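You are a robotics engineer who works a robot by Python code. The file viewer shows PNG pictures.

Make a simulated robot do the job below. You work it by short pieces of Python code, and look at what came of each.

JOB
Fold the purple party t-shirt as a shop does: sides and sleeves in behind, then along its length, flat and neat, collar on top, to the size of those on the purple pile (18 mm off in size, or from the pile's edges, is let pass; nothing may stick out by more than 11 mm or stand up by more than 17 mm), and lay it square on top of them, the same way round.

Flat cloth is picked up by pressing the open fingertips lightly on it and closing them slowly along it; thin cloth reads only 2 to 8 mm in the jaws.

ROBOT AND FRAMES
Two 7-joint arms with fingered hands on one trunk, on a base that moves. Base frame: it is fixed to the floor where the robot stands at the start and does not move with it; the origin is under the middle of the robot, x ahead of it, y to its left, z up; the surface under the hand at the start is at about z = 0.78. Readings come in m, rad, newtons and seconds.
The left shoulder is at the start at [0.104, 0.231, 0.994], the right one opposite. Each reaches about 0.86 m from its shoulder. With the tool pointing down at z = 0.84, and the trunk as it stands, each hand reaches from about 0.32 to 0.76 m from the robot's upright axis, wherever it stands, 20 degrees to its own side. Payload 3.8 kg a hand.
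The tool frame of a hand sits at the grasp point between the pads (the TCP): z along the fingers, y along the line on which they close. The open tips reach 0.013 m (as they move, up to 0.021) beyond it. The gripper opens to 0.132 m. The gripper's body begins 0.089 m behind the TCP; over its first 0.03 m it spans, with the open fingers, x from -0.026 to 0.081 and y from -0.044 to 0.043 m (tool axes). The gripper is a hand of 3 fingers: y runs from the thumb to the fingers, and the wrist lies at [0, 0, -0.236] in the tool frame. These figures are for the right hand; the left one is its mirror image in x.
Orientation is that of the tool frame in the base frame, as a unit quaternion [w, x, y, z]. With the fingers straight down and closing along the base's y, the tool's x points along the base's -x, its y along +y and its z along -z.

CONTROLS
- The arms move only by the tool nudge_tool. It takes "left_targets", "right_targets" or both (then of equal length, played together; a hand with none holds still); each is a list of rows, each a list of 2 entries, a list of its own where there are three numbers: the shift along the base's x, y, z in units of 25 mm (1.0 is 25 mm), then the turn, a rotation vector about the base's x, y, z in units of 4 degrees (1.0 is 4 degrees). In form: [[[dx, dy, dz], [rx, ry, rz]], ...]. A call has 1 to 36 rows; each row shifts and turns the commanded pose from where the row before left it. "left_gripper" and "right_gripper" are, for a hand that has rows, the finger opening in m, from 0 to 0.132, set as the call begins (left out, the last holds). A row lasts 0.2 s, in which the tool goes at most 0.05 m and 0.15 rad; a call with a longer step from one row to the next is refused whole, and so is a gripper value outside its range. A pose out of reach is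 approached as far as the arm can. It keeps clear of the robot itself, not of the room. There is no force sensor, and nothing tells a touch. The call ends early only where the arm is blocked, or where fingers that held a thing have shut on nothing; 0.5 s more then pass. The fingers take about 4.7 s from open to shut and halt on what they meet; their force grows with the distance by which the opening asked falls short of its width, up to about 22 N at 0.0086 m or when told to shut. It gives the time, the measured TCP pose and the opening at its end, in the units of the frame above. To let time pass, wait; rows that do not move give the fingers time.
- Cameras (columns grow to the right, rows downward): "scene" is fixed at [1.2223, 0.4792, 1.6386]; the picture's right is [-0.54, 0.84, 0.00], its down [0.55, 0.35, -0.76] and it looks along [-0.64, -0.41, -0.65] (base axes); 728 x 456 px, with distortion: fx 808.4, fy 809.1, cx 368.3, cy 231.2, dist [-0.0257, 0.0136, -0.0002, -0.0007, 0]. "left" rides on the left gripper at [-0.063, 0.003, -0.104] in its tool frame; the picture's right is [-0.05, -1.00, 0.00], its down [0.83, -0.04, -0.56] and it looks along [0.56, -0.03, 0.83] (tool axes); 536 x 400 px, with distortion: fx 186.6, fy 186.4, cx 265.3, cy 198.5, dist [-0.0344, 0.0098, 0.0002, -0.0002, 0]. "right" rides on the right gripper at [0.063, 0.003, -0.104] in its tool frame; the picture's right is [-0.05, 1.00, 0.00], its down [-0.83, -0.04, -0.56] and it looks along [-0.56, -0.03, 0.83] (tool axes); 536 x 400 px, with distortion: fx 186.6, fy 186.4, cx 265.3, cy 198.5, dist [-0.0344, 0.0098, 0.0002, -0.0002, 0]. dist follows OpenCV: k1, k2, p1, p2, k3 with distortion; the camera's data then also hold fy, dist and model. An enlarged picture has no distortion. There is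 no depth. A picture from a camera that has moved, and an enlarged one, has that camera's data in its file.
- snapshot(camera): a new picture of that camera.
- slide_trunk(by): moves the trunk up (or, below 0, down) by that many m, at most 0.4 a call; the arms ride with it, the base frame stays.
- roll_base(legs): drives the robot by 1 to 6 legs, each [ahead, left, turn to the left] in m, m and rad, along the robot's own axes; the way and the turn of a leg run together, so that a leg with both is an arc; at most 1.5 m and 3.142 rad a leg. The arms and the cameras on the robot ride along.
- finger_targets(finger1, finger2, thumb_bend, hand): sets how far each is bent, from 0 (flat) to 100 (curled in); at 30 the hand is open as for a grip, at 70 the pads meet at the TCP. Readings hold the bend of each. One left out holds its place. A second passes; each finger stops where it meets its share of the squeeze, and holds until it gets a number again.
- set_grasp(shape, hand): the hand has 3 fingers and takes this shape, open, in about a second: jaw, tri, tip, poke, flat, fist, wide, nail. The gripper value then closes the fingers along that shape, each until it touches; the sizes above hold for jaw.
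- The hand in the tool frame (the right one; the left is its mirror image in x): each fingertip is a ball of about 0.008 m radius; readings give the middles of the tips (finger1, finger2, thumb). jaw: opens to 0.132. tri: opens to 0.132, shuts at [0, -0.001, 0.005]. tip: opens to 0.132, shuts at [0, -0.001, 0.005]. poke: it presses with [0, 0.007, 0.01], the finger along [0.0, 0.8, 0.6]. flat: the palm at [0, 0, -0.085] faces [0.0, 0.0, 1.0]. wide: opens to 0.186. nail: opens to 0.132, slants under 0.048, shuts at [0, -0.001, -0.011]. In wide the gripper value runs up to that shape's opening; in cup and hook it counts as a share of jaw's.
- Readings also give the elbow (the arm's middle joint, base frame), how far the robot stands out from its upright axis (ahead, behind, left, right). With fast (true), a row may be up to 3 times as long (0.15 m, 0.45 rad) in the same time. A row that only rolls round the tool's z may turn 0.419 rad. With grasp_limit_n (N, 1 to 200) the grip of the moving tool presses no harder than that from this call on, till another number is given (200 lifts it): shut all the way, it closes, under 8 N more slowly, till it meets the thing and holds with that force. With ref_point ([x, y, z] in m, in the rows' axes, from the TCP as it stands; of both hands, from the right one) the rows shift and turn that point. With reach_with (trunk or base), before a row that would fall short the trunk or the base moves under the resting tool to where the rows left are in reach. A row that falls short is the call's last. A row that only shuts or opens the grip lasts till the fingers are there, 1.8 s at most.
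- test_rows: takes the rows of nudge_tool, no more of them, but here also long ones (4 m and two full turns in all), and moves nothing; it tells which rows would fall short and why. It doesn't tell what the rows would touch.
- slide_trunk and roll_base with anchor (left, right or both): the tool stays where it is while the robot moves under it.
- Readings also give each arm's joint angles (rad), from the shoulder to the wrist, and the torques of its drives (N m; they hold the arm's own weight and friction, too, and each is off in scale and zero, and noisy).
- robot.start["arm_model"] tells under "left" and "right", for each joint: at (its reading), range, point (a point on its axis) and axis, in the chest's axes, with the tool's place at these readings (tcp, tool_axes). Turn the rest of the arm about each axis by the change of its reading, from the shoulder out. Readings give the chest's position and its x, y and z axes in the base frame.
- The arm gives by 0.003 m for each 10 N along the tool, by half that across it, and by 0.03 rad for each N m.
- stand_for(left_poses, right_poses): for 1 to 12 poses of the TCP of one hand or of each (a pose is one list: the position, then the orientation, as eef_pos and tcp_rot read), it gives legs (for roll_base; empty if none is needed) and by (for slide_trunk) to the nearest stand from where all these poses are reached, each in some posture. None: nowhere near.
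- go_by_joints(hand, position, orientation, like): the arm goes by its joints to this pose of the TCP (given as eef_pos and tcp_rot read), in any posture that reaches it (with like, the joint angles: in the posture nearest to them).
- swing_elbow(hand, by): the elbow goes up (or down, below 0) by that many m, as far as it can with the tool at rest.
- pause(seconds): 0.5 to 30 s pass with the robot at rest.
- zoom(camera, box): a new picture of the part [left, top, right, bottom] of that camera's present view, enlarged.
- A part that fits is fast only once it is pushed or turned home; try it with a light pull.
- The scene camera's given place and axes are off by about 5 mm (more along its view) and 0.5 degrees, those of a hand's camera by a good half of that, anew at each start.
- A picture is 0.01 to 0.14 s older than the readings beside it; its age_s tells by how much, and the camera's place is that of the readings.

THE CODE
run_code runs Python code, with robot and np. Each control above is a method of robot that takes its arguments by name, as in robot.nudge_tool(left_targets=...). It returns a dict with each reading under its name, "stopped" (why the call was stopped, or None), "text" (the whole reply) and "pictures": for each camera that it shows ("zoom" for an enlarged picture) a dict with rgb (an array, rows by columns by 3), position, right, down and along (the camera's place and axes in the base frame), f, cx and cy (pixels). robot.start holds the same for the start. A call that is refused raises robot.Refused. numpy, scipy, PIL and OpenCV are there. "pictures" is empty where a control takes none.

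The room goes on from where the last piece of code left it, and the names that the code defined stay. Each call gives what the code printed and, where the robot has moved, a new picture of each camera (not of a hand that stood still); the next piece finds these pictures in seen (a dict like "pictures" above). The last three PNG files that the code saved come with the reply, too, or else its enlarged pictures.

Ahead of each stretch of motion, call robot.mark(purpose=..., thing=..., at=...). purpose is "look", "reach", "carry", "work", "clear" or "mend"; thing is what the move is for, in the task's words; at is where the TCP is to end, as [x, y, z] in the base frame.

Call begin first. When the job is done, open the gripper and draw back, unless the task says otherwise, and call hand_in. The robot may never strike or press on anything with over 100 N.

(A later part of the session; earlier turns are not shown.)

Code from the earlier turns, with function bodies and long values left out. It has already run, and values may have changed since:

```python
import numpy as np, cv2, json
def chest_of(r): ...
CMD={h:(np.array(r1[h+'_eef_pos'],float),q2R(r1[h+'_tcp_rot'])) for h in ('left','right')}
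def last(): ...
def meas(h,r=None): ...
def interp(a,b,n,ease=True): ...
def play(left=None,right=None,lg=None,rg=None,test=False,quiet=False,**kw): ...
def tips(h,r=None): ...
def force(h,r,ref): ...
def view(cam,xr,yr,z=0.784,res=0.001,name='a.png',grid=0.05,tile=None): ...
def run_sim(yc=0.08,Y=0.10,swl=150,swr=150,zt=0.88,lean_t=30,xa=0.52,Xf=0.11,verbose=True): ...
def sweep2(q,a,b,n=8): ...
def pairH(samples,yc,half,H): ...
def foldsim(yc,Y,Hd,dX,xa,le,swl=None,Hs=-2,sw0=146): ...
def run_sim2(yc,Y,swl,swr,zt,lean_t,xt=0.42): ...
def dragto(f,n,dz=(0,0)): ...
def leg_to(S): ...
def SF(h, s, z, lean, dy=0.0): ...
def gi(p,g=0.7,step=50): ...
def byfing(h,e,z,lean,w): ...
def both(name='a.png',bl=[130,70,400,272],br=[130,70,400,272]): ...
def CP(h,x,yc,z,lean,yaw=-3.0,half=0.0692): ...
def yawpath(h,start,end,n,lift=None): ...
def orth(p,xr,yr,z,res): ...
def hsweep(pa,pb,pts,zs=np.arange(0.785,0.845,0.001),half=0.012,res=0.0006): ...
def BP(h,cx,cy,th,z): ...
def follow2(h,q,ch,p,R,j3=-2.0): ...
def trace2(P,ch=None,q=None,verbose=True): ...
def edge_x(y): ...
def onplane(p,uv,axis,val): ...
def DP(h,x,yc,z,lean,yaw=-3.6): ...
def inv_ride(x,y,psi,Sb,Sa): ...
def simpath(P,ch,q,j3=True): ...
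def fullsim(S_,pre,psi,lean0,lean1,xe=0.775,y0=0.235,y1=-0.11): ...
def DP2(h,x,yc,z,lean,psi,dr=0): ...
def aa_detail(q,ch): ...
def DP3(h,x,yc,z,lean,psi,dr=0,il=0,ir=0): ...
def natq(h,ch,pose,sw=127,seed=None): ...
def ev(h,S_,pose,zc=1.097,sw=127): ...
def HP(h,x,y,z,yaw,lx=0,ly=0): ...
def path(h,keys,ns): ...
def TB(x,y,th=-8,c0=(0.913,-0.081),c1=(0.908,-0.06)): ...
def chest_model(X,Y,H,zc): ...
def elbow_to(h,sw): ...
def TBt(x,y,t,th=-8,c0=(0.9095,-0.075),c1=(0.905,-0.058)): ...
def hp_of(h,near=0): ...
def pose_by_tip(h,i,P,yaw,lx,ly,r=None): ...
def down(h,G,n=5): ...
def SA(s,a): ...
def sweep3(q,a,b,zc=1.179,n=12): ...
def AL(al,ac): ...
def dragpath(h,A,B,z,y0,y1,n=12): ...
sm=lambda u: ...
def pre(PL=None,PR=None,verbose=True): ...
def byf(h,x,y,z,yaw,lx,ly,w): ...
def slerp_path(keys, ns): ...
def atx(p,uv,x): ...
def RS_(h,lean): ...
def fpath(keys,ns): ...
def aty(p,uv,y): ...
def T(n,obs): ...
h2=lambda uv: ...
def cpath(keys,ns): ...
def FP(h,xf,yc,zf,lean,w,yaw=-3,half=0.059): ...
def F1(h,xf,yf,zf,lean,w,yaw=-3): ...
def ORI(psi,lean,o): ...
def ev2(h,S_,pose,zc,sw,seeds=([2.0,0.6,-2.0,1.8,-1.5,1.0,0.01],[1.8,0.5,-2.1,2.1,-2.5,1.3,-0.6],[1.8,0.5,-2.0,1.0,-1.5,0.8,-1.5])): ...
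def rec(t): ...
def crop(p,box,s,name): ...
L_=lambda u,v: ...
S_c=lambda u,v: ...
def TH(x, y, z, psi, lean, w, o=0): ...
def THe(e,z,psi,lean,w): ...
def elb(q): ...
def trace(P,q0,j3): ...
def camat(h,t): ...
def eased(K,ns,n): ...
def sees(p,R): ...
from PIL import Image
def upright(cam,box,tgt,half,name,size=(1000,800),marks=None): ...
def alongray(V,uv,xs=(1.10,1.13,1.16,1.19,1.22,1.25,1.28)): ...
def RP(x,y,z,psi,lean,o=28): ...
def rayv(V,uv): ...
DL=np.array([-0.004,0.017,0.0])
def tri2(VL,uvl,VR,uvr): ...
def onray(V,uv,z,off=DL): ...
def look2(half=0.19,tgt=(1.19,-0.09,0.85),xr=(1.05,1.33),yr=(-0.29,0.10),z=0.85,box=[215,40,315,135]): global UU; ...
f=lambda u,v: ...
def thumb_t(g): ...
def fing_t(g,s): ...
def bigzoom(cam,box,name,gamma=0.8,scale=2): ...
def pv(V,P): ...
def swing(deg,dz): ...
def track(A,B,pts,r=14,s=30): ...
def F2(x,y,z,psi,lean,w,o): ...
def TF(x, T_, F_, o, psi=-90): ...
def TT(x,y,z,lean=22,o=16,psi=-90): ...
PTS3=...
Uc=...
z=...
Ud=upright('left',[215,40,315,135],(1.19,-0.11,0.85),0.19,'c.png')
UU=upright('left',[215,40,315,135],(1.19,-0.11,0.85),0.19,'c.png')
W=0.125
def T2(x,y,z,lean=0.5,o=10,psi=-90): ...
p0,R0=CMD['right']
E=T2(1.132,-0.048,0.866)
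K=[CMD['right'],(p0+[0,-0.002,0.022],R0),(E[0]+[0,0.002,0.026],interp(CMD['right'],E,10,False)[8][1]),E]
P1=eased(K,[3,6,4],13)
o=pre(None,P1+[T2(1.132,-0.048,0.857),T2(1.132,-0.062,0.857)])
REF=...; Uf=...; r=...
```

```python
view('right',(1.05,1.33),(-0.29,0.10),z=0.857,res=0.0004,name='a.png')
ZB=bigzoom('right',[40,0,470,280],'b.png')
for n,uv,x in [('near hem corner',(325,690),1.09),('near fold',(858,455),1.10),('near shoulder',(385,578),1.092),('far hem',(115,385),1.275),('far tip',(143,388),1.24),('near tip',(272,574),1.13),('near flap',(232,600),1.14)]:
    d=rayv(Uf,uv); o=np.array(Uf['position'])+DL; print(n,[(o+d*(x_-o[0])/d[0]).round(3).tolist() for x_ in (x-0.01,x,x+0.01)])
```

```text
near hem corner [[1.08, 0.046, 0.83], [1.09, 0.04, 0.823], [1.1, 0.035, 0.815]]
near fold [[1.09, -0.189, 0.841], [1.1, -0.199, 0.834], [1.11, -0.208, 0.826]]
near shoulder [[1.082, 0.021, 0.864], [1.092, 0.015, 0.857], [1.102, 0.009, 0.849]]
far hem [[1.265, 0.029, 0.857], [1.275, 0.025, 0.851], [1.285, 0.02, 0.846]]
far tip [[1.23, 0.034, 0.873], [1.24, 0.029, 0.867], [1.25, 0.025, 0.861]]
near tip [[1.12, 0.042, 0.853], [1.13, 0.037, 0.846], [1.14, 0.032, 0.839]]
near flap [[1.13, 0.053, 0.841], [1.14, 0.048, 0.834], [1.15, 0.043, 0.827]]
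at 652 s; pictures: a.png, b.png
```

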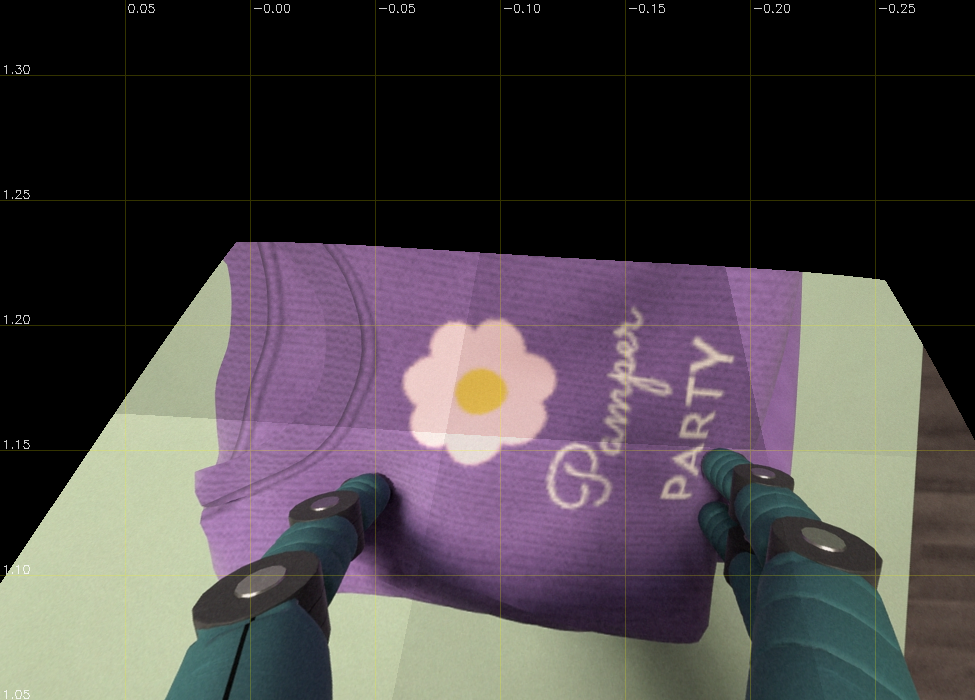

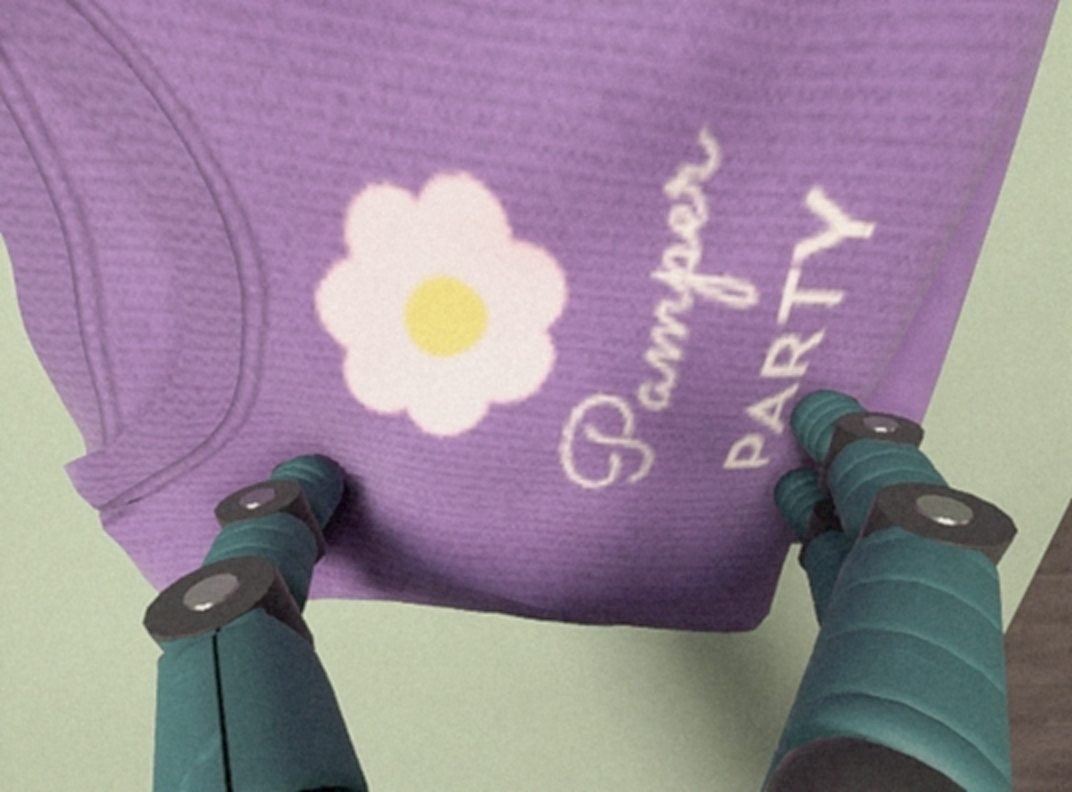

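```python
ch=chest_of(last())
E=T2(1.130,-0.073,0.8572,psi=-85.5)
P1=interp(CMD['right'],E,9)
o=pre(None,P1)
if o['ok']:
    r=play(right=P1,quiet=True); print(force('right',r,REF).round(1),tips('right').round(4),(meas('right',r)[0]-CMD['right'][0]).round(4))
    UU=upright('left',[215,40,315,135],(1.19,-0.11,0.85),0.19,'c.png')
    view('right',(1.05,1.33),(-0.29,0.10),z=0.865,res=0.0004,name='a.png')
```

```text
step [0.003 0.011] every row is in reach 
  {'L': (0.127, 'lid18@0'), 'R': (0.086, 'pile16@0'), 'body': 0.129, 'aa': 0.319, 'em': {'left': 0, 'right': 0}, 'j7': 1.31} [84, 106] 
  [ 2.64  1.82 -1.32  2.33 -0.69  0.74 -0.78] [ 1.47  1.57 -1.24  0.82 -1.36  1.29 -1.31]
[-0.4  3.   3. ] [[ 1.1515 -0.2106  0.8597]
 [ 1.1272 -0.2135  0.8561]
 [ 1.1285 -0.0718  0.8589]] [-0.0015  0.0023  0.0011]
at 655 s; pictures: scene, right, c.png, a.png
```

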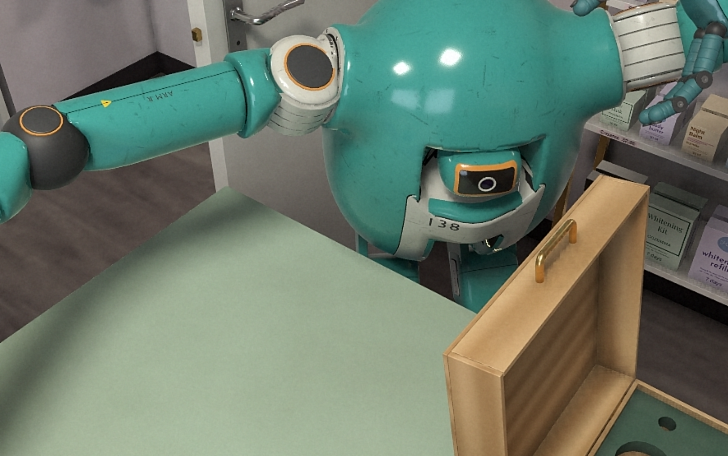

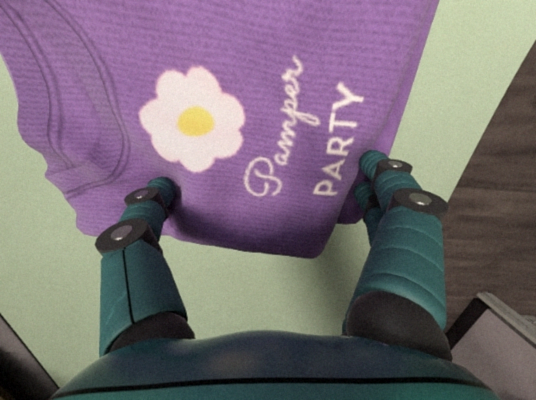

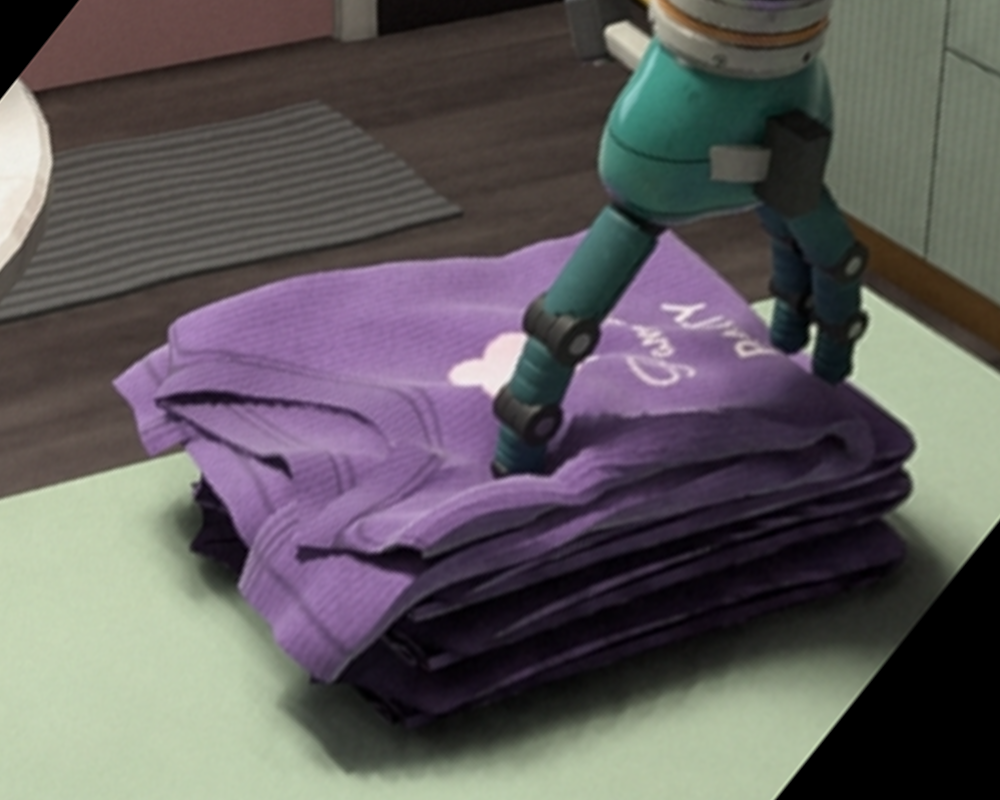

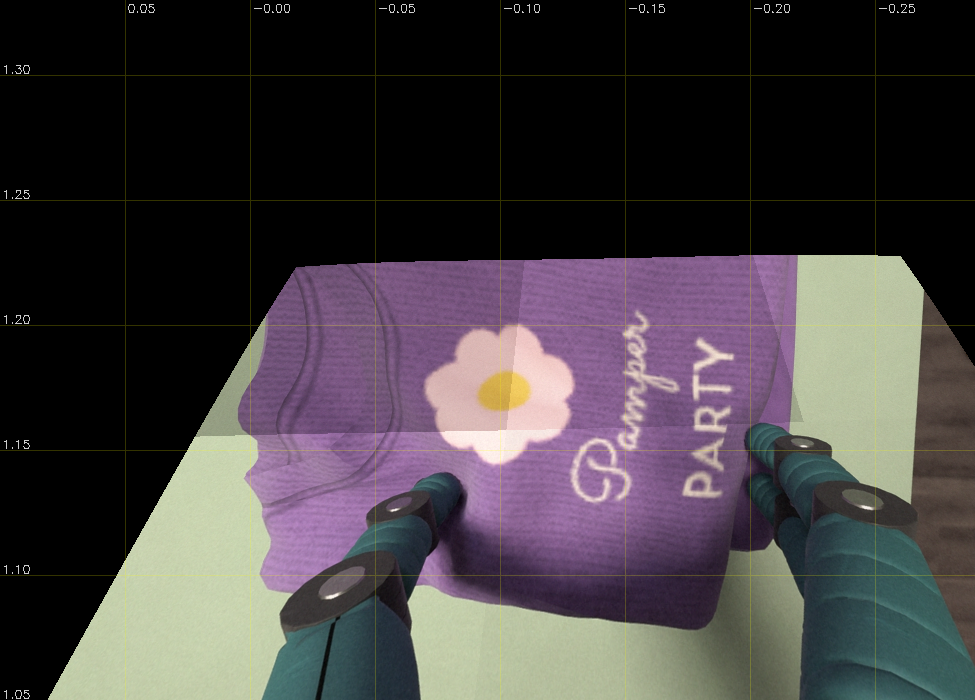

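```python
ch=chest_of(last())
p0,R0=CMD['right']
TOP=RP(1.125,-0.09,0.975,-90,0,28)
K=[CMD['right'],(p0+[0,0,0.03],R0),TOP]
P1=eased(K,[5,7],12)
o=pre(None,P1)
if o['ok']:
    robot.mark(purpose='mend',thing='purple party t-shirt, lift off toward its collar end',at=TOP[0].tolist())
    r=play(right=P1,quiet=True)
    look2(tgt=(1.19,-0.11,0.85),z=0.858)
    ZA=bigzoom('right',[140,25,410,240],'b.png')
```

```text
step [0.021 0.072] every row is in reach 
  {'L': (0.127, 'lid18@0'), 'R': (0.087, 'pile16@0'), 'body': 0.129, 'aa': 0.319, 'em': {'left': 0, 'right': 0}, 'j7': 1.32} [84, 100] 
  [ 2.64  1.82 -1.32  2.33 -0.69  0.74 -0.78] [ 1.6   1.81 -1.18  1.37 -1.65  1.22 -0.8 ]
at 661 s; pictures: scene, right, a.png, c.png, b.png
```

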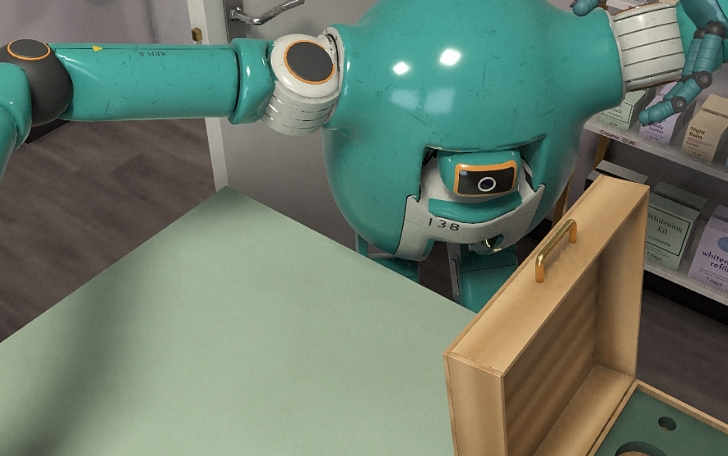

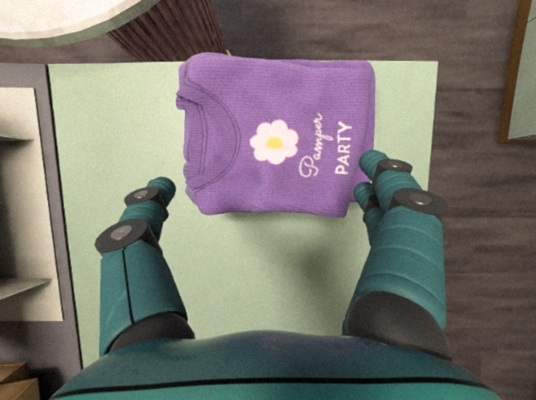

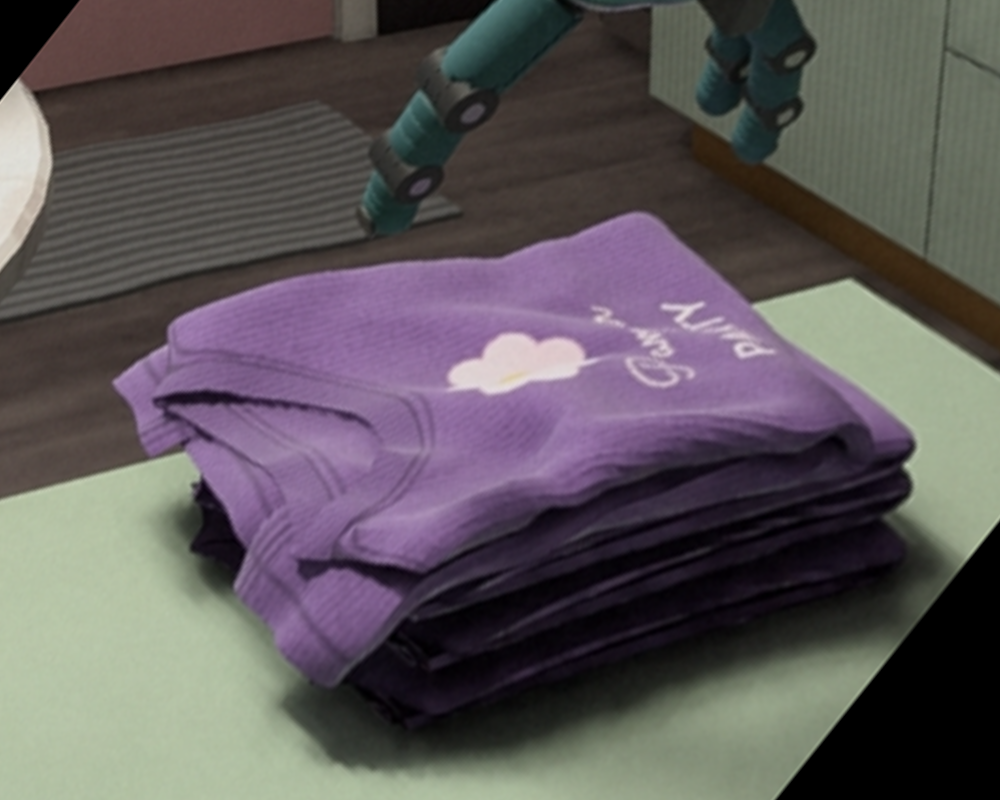

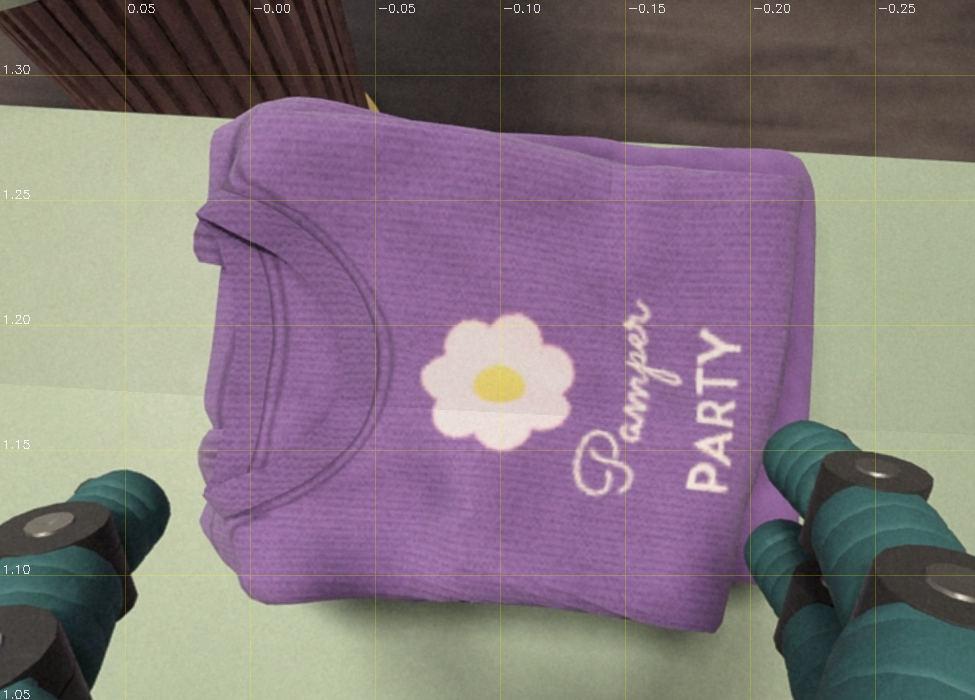

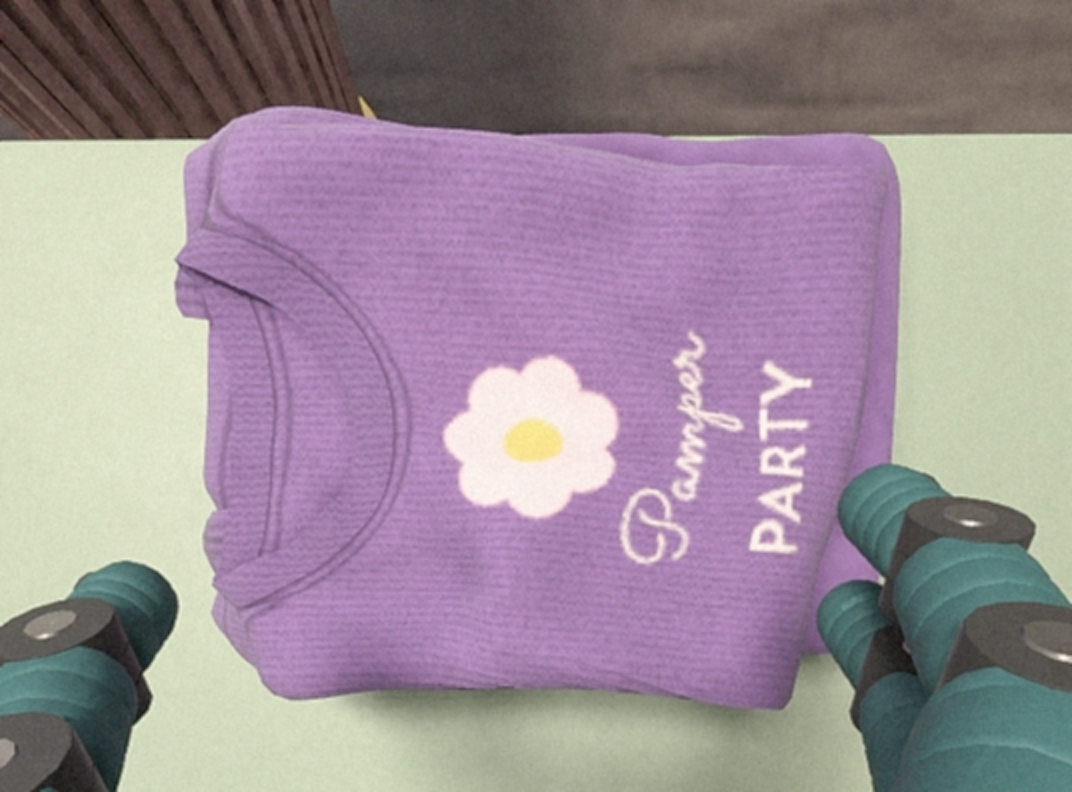

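```python
def gam(name,g=0.65):
    im=np.array(Image.open(name)).astype(float); im=255*(im/255)**g; Image.fromarray(im.astype('uint8')).save(name)
U5=upright('left',[232,82,292,130],(1.10,-0.085,0.845),0.14,'a.png',size=(1300,700)); gam('a.png')
U6=upright('left',[222,62,272,112],(1.16,0.015,0.845),0.085,'b.png'); gam('b.png')
for n,a,b in [('near collar tip',(300,562),(215,578)),('near shoulder',(428,568),(285,695)),('near seam end',(333,560),(243,606)),
  ('far collar tip',(155,400),(177,262)),('far shoulder',(172,325),(245,115)),('far hem corner',(114,382),(186,158)),('far flap inner',(147,455),(178,312)),('near flap inner',(236,590),(205,545)),
  ('flower c',(515,377),(533,440)),('PARTY P',(738,358),(752,550)),('Y',(663,307),(765,367)),
  ('near fold',(868,440),(785,700)),('far fold',(640,213),(885,168)),('pile near fold',(913,445),(868,660))]:
    print(n,tri2(UU,a,ZA,b))
```

```text
near collar tip (array([1.134, 0.024, 0.844]), 0.0001)
near shoulder (array([ 1.09 , -0.002,  0.855]), 0.0012)
near seam end (array([1.124, 0.015, 0.846]), 0.0017)
far collar tip (array([1.245, 0.022, 0.857]), 0.0008)
far shoulder (array([ 1.288, -0.008,  0.862]), 0.001)
far hem corner (array([1.285, 0.02 , 0.847]), 0.0007)
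far flap inner (array([1.235, 0.031, 0.841]), 0.001)
near flap inner (array([1.15 , 0.037, 0.828]), 0.0034)
flower c (array([ 1.178, -0.097,  0.862]), 0.0026)
PARTY P (array([ 1.135, -0.17 ,  0.869]), 0.0022)
Y (array([ 1.196, -0.178,  0.862]), 0.0009)
near fold (array([ 1.08 , -0.187,  0.854]), 0.0014)
far fold (array([ 1.251, -0.209,  0.875]), 0.0029)
pile near fold (array([ 1.092, -0.223,  0.836]), 0.0038)
at 661 s; pictures: a.png, b.png
```

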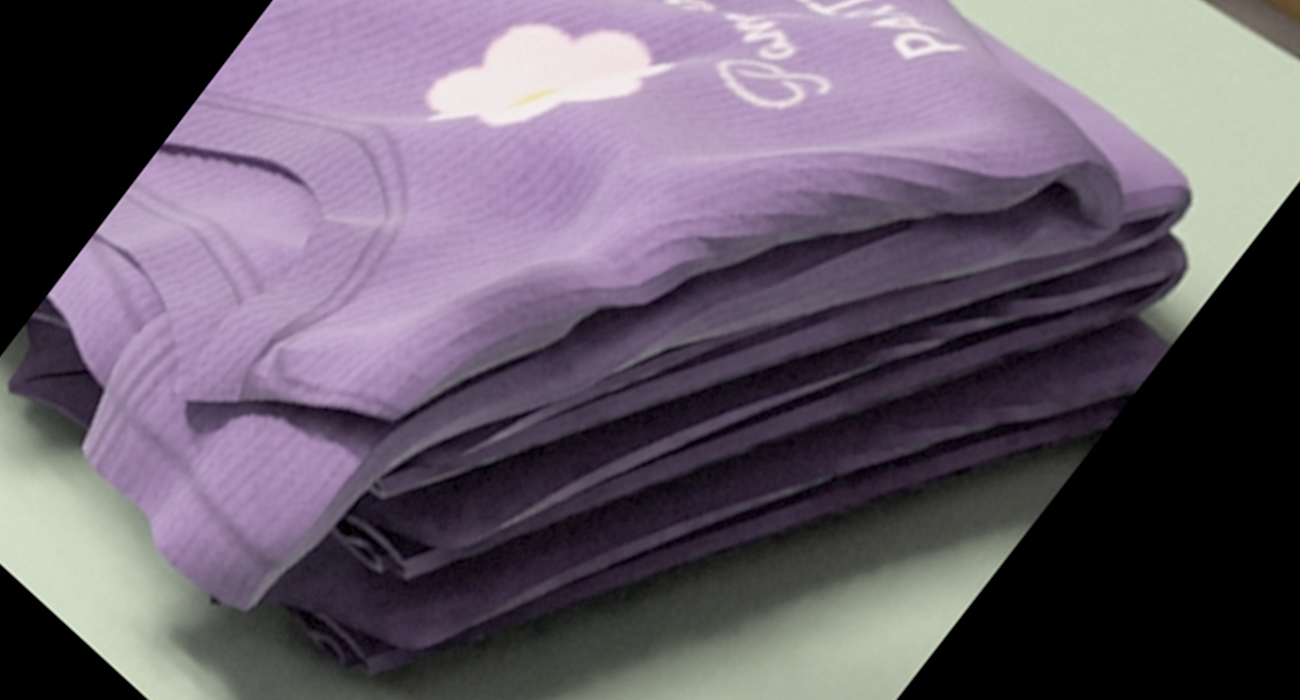

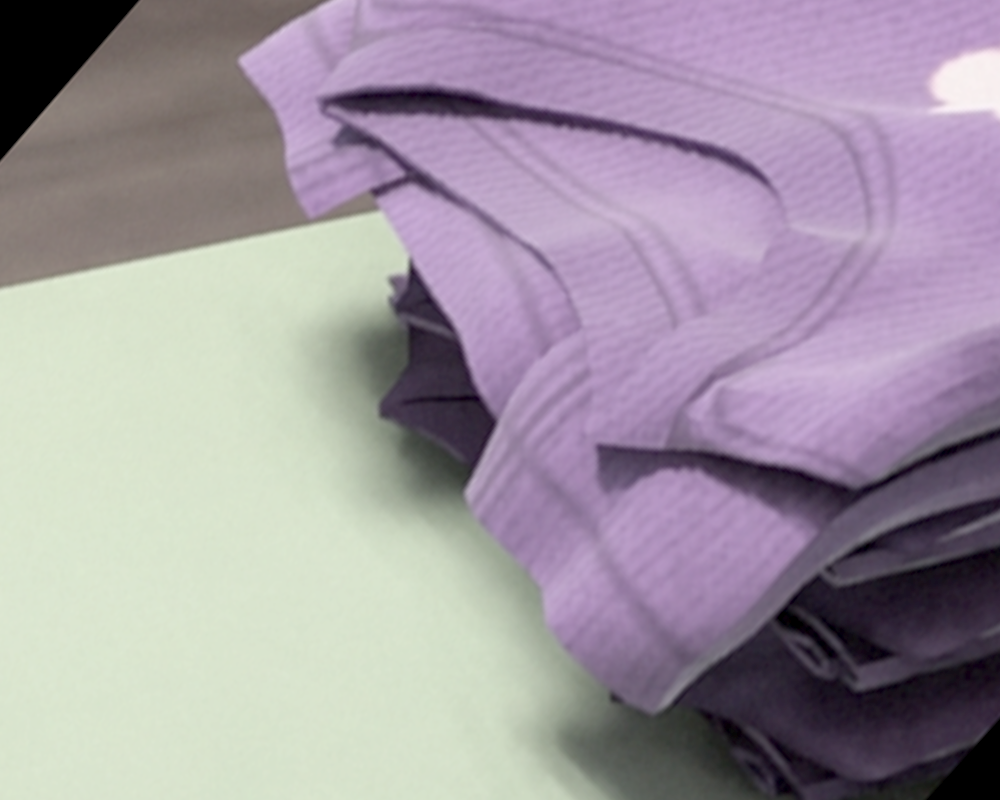

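```python
ch=chest_of(last())
PS,LN,OO=-62,44,8
pre1=TH(1.104,0.043,0.846,PS,LN,0.06,OO)
K=[CMD['right'],(np.array((1.118,0.005,0.94)),interp(CMD['right'],pre1,10,False)[6][1]),(pre1[0]+[-0.003,0.008,0.03],pre1[1]),pre1]
P1=eased(K,[9,5,3],17)
o=pre(None,P1)
if o['ok']:
    robot.mark(purpose='mend',thing='purple party t-shirt, near shoulder of the upper half',at=[1.122,0.005,0.862])
    r=play(right=P1,rg=0.06,quiet=True)
    U4=upright('left',[205,45,290,120],(1.15,0.02,0.86),0.14,'a.png')
    ZB=bigzoom('right',[150,100,390,280],'b.png')
    print(tips('right').round(4))
```

```text
step [0.016 0.107] every row is in reach 
  {'L': (0.127, 'lid18@0'), 'R': (0.093, 'pile16@16'), 'body': 0.129, 'aa': 0.318, 'em': {'left': 0, 'right': 0}, 'j7': 1.09} [84, 102] 
  [ 2.64  1.82 -1.32  2.33 -0.69  0.74 -0.78] [ 1.71  1.17 -1.39  1.08 -2.18  1.65 -1.07]
[[ 1.1395  0.001   0.9002]
 [ 1.1199 -0.0117  0.8978]
 [ 1.1041  0.0442  0.8462]]
at 665 s; pictures: scene, right, a.png, b.png
```

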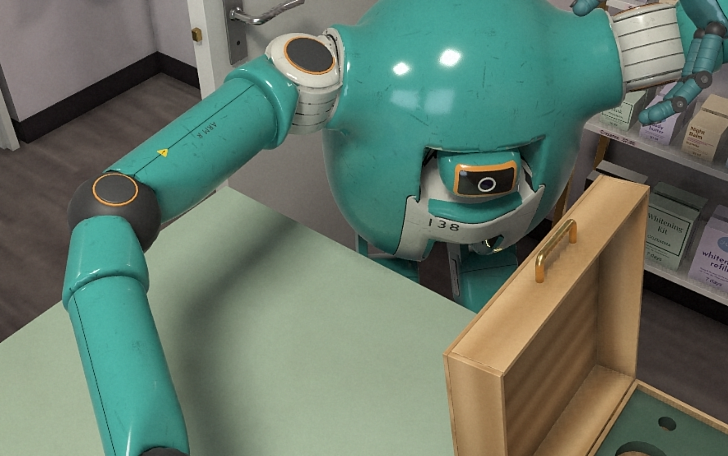

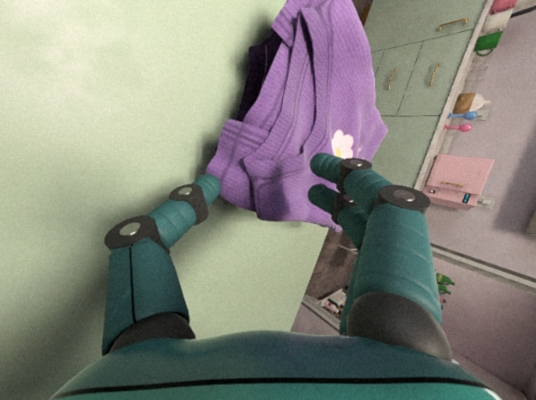

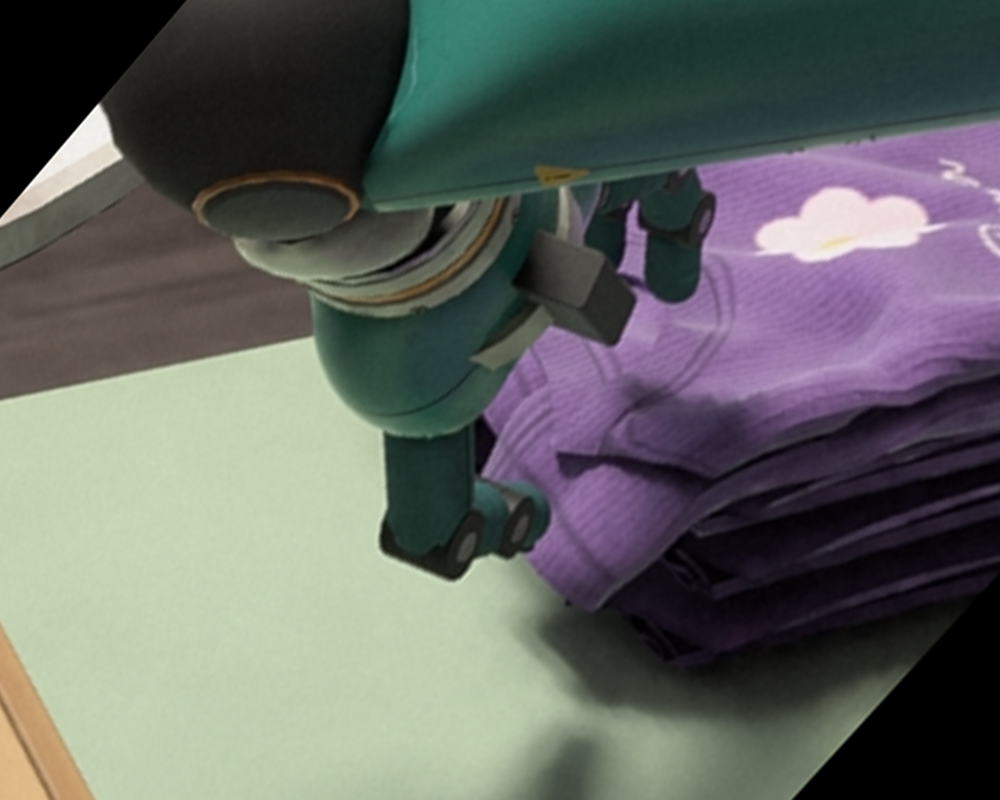

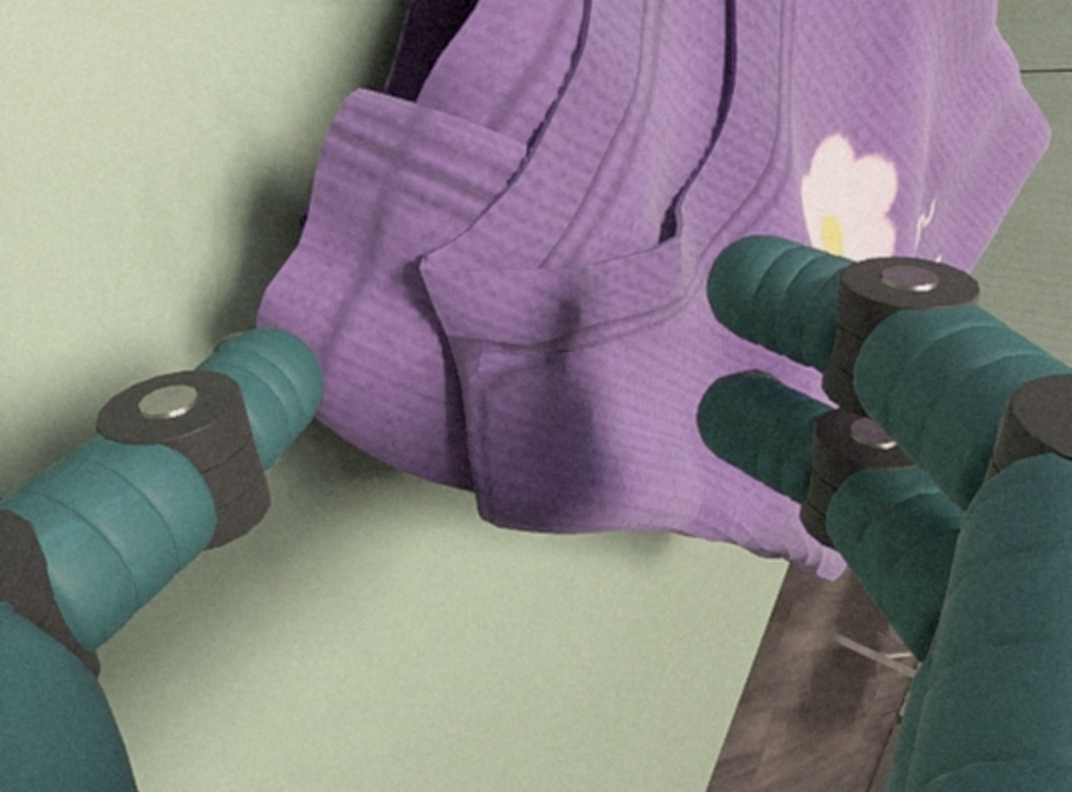

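```python
print('tip',tri2(U4,(558,454),ZB,(421,262)))
print('seam end',tri2(U4,(603,456),ZB,(447,337)))
print('corner',tri2(U4,(715,478),ZB,(482,520)))
print('thumb',tri2(U4,(520,515),ZB,(268,385)),tips('right')[2].round(4))
print('flap stitch inner',tri2(U4,(513,458),ZB,(392,165)))
print('flap inner',tri2(U4,(483,475),ZB,(355,92)))
for uv in [(600,608),(650,560),(690,510)]:
    d=rayv(U4,uv); o=np.array(U4['position'])+DL; print(uv,[(o+d*(x_-o[0])/d[0]).round(3).tolist() for x_ in (1.09,1.095,1.10)],pv(ZB,o+d*(1.095-o[0])/d[0]))
```

```text
tip (array([1.131, 0.025, 0.849]), 0.0015)
seam end (array([1.12 , 0.017, 0.852]), 0.0013)
corner (array([1.088, 0.   , 0.857]), 0.0011)
thumb (array([1.105, 0.049, 0.85 ]), 0.0026) [1.1041 0.0442 0.8462]
flap stitch inner (array([1.145, 0.032, 0.841]), 0.0019)
flap inner (array([1.156, 0.036, 0.831]), 0.0018)
(600, 608) [[1.09, 0.035, 0.823], [1.095, 0.032, 0.819], [1.1, 0.029, 0.815]] [241.4 409.5]
(650, 560) [[1.09, 0.02, 0.834], [1.095, 0.017, 0.83], [1.1, 0.014, 0.826]] [339.1 436. ]
(690, 510) [[1.09, 0.008, 0.847], [1.095, 0.005, 0.843], [1.1, 0.001, 0.839]] [425.1 461.9]
at 665 s; pictures: none, as the robot has not moved
```

```python
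ch=chest_of(last())
A=TH(1.110,0.032,0.8405,PS,LN,0.06,OO); B=TH(1.119,0.015,0.8395,PS,LN,0.06,OO)
P1=eased([CMD['right'],A,B],[3,4],6)
P2=[]
for i in range(1,12):
    g=max(0.003,0.06-0.028*0.2*i); u=min(1,i/8); t=np.array([1.119,0.015,0.8395])*(1-u)+np.array([1.1205,0.0115,0.853])*u
    P2.append(TH(*t,PS,LN,g,OO))
o=pre(None,P1+P2); print(P2[-1][0])
if o['ok']:
    r=play(right=P1,quiet=True)
    U4=upright('left',[205,45,290,120],(1.15,0.02,0.86),0.14,'a.png')
    ZB=bigzoom('right',[150,100,390,280],'b.png')
```

```text
step [0.008 0.   ] every row is in reach 
  {'L': (0.127, 'lid18@0'), 'R': (0.074, 'pile16@5'), 'body': 0.13, 'aa': 0.318, 'em': {'left': 0, 'right': 0}, 'j7': 1.09} [84, 105] 
  [ 2.64  1.82 -1.32  2.33 -0.69  0.74 -0.78] [ 1.72  1.19 -1.46  1.07 -2.14  1.59 -1.06]
[1.12226263 0.0069992  0.86314327]
at 667 s; pictures: scene, right, a.png, b.png
```

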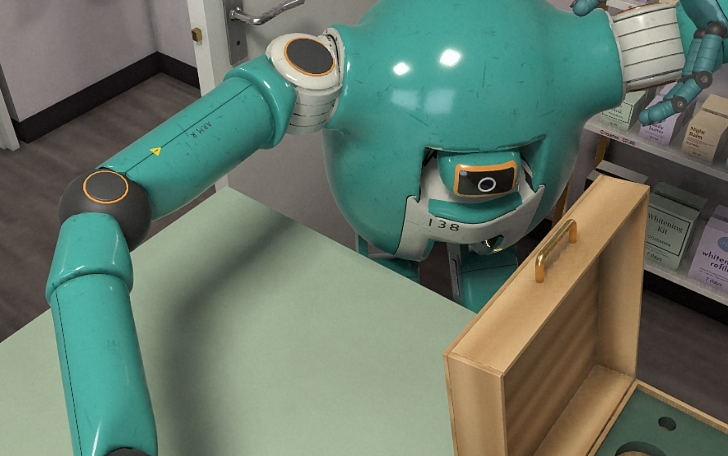

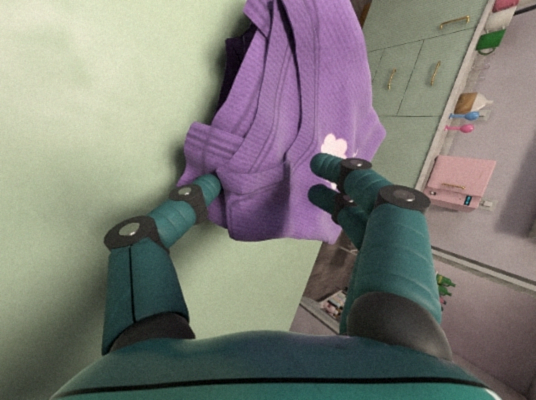

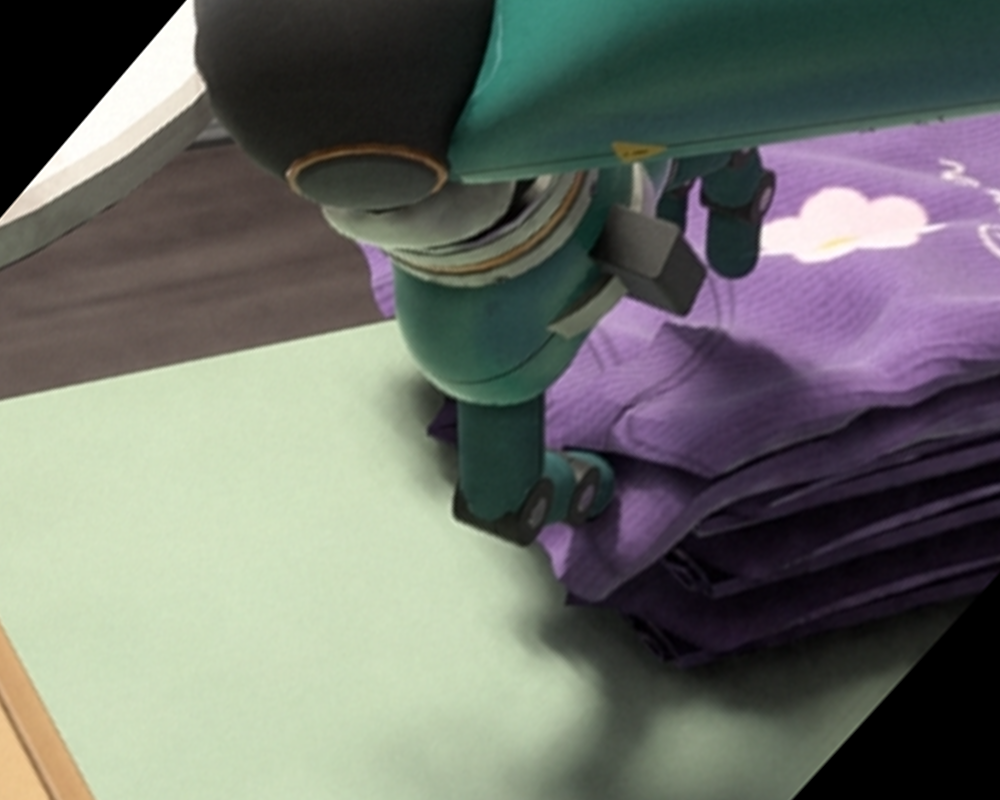

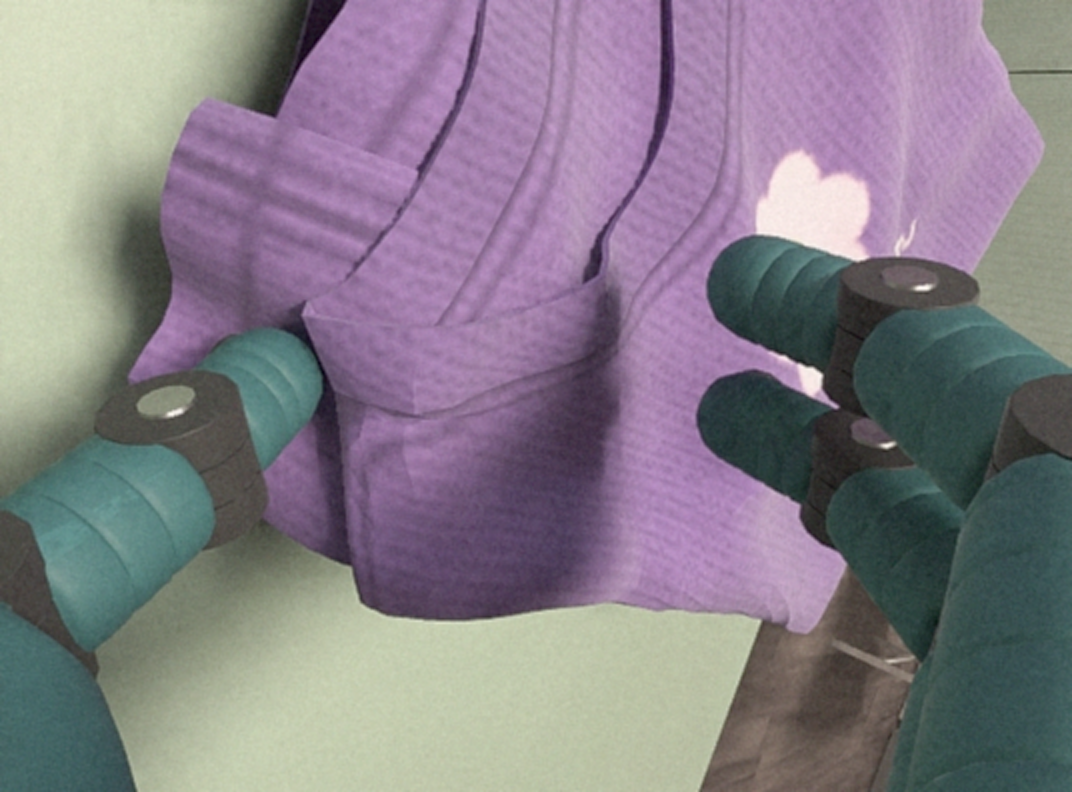

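```python
ch=chest_of(last())
t0=np.array([1.127,0.0145,0.841]); t1=np.array([1.1275,0.011,0.8545])
P1=interp(CMD['right'],TH(*t0,PS,LN,0.06,OO),3)
P2=[]
for i in range(1,12):
    g=max(0.003,0.06-0.028*0.2*i); u=min(1,i/6); P2.append(TH(*(t0*(1-u)+t1*u),PS,LN,g,OO))
o=pre(None,P1+P2); print(P2[-1][0])
if o['ok']:
    r=play(right=P1,quiet=True)
    r=play(right=P2,rg=0.0,grasp_limit_n=8,quiet=True); print(r['right_opening'],r['right_bend'])
    U4=upright('left',[205,45,290,120],(1.15,0.02,0.86),0.14,'a.png')
    ZB=bigzoom('right',[150,100,390,280],'b.png')
    Ug=upright('left',[215,40,315,135],(1.19,-0.11,0.85),0.19,'c.png')
```

```text
step [0.003 0.   ] every row is in reach 
  {'L': (0.127, 'lid18@0'), 'R': (0.074, 'pile16@0'), 'body': 0.129, 'aa': 0.318, 'em': {'left': 0, 'right': 0}, 'j7': 1.12} [84, 105] 
  [ 2.64  1.82 -1.32  2.33 -0.69  0.74 -0.78] [ 1.72  1.17 -1.46  1.02 -2.14  1.58 -1.09]
[1.12926263 0.0064992  0.86464327]
0.0 [70.0, 69.0, 70.0]
at 671 s; pictures: scene, right, a.png, b.png, c.png
```

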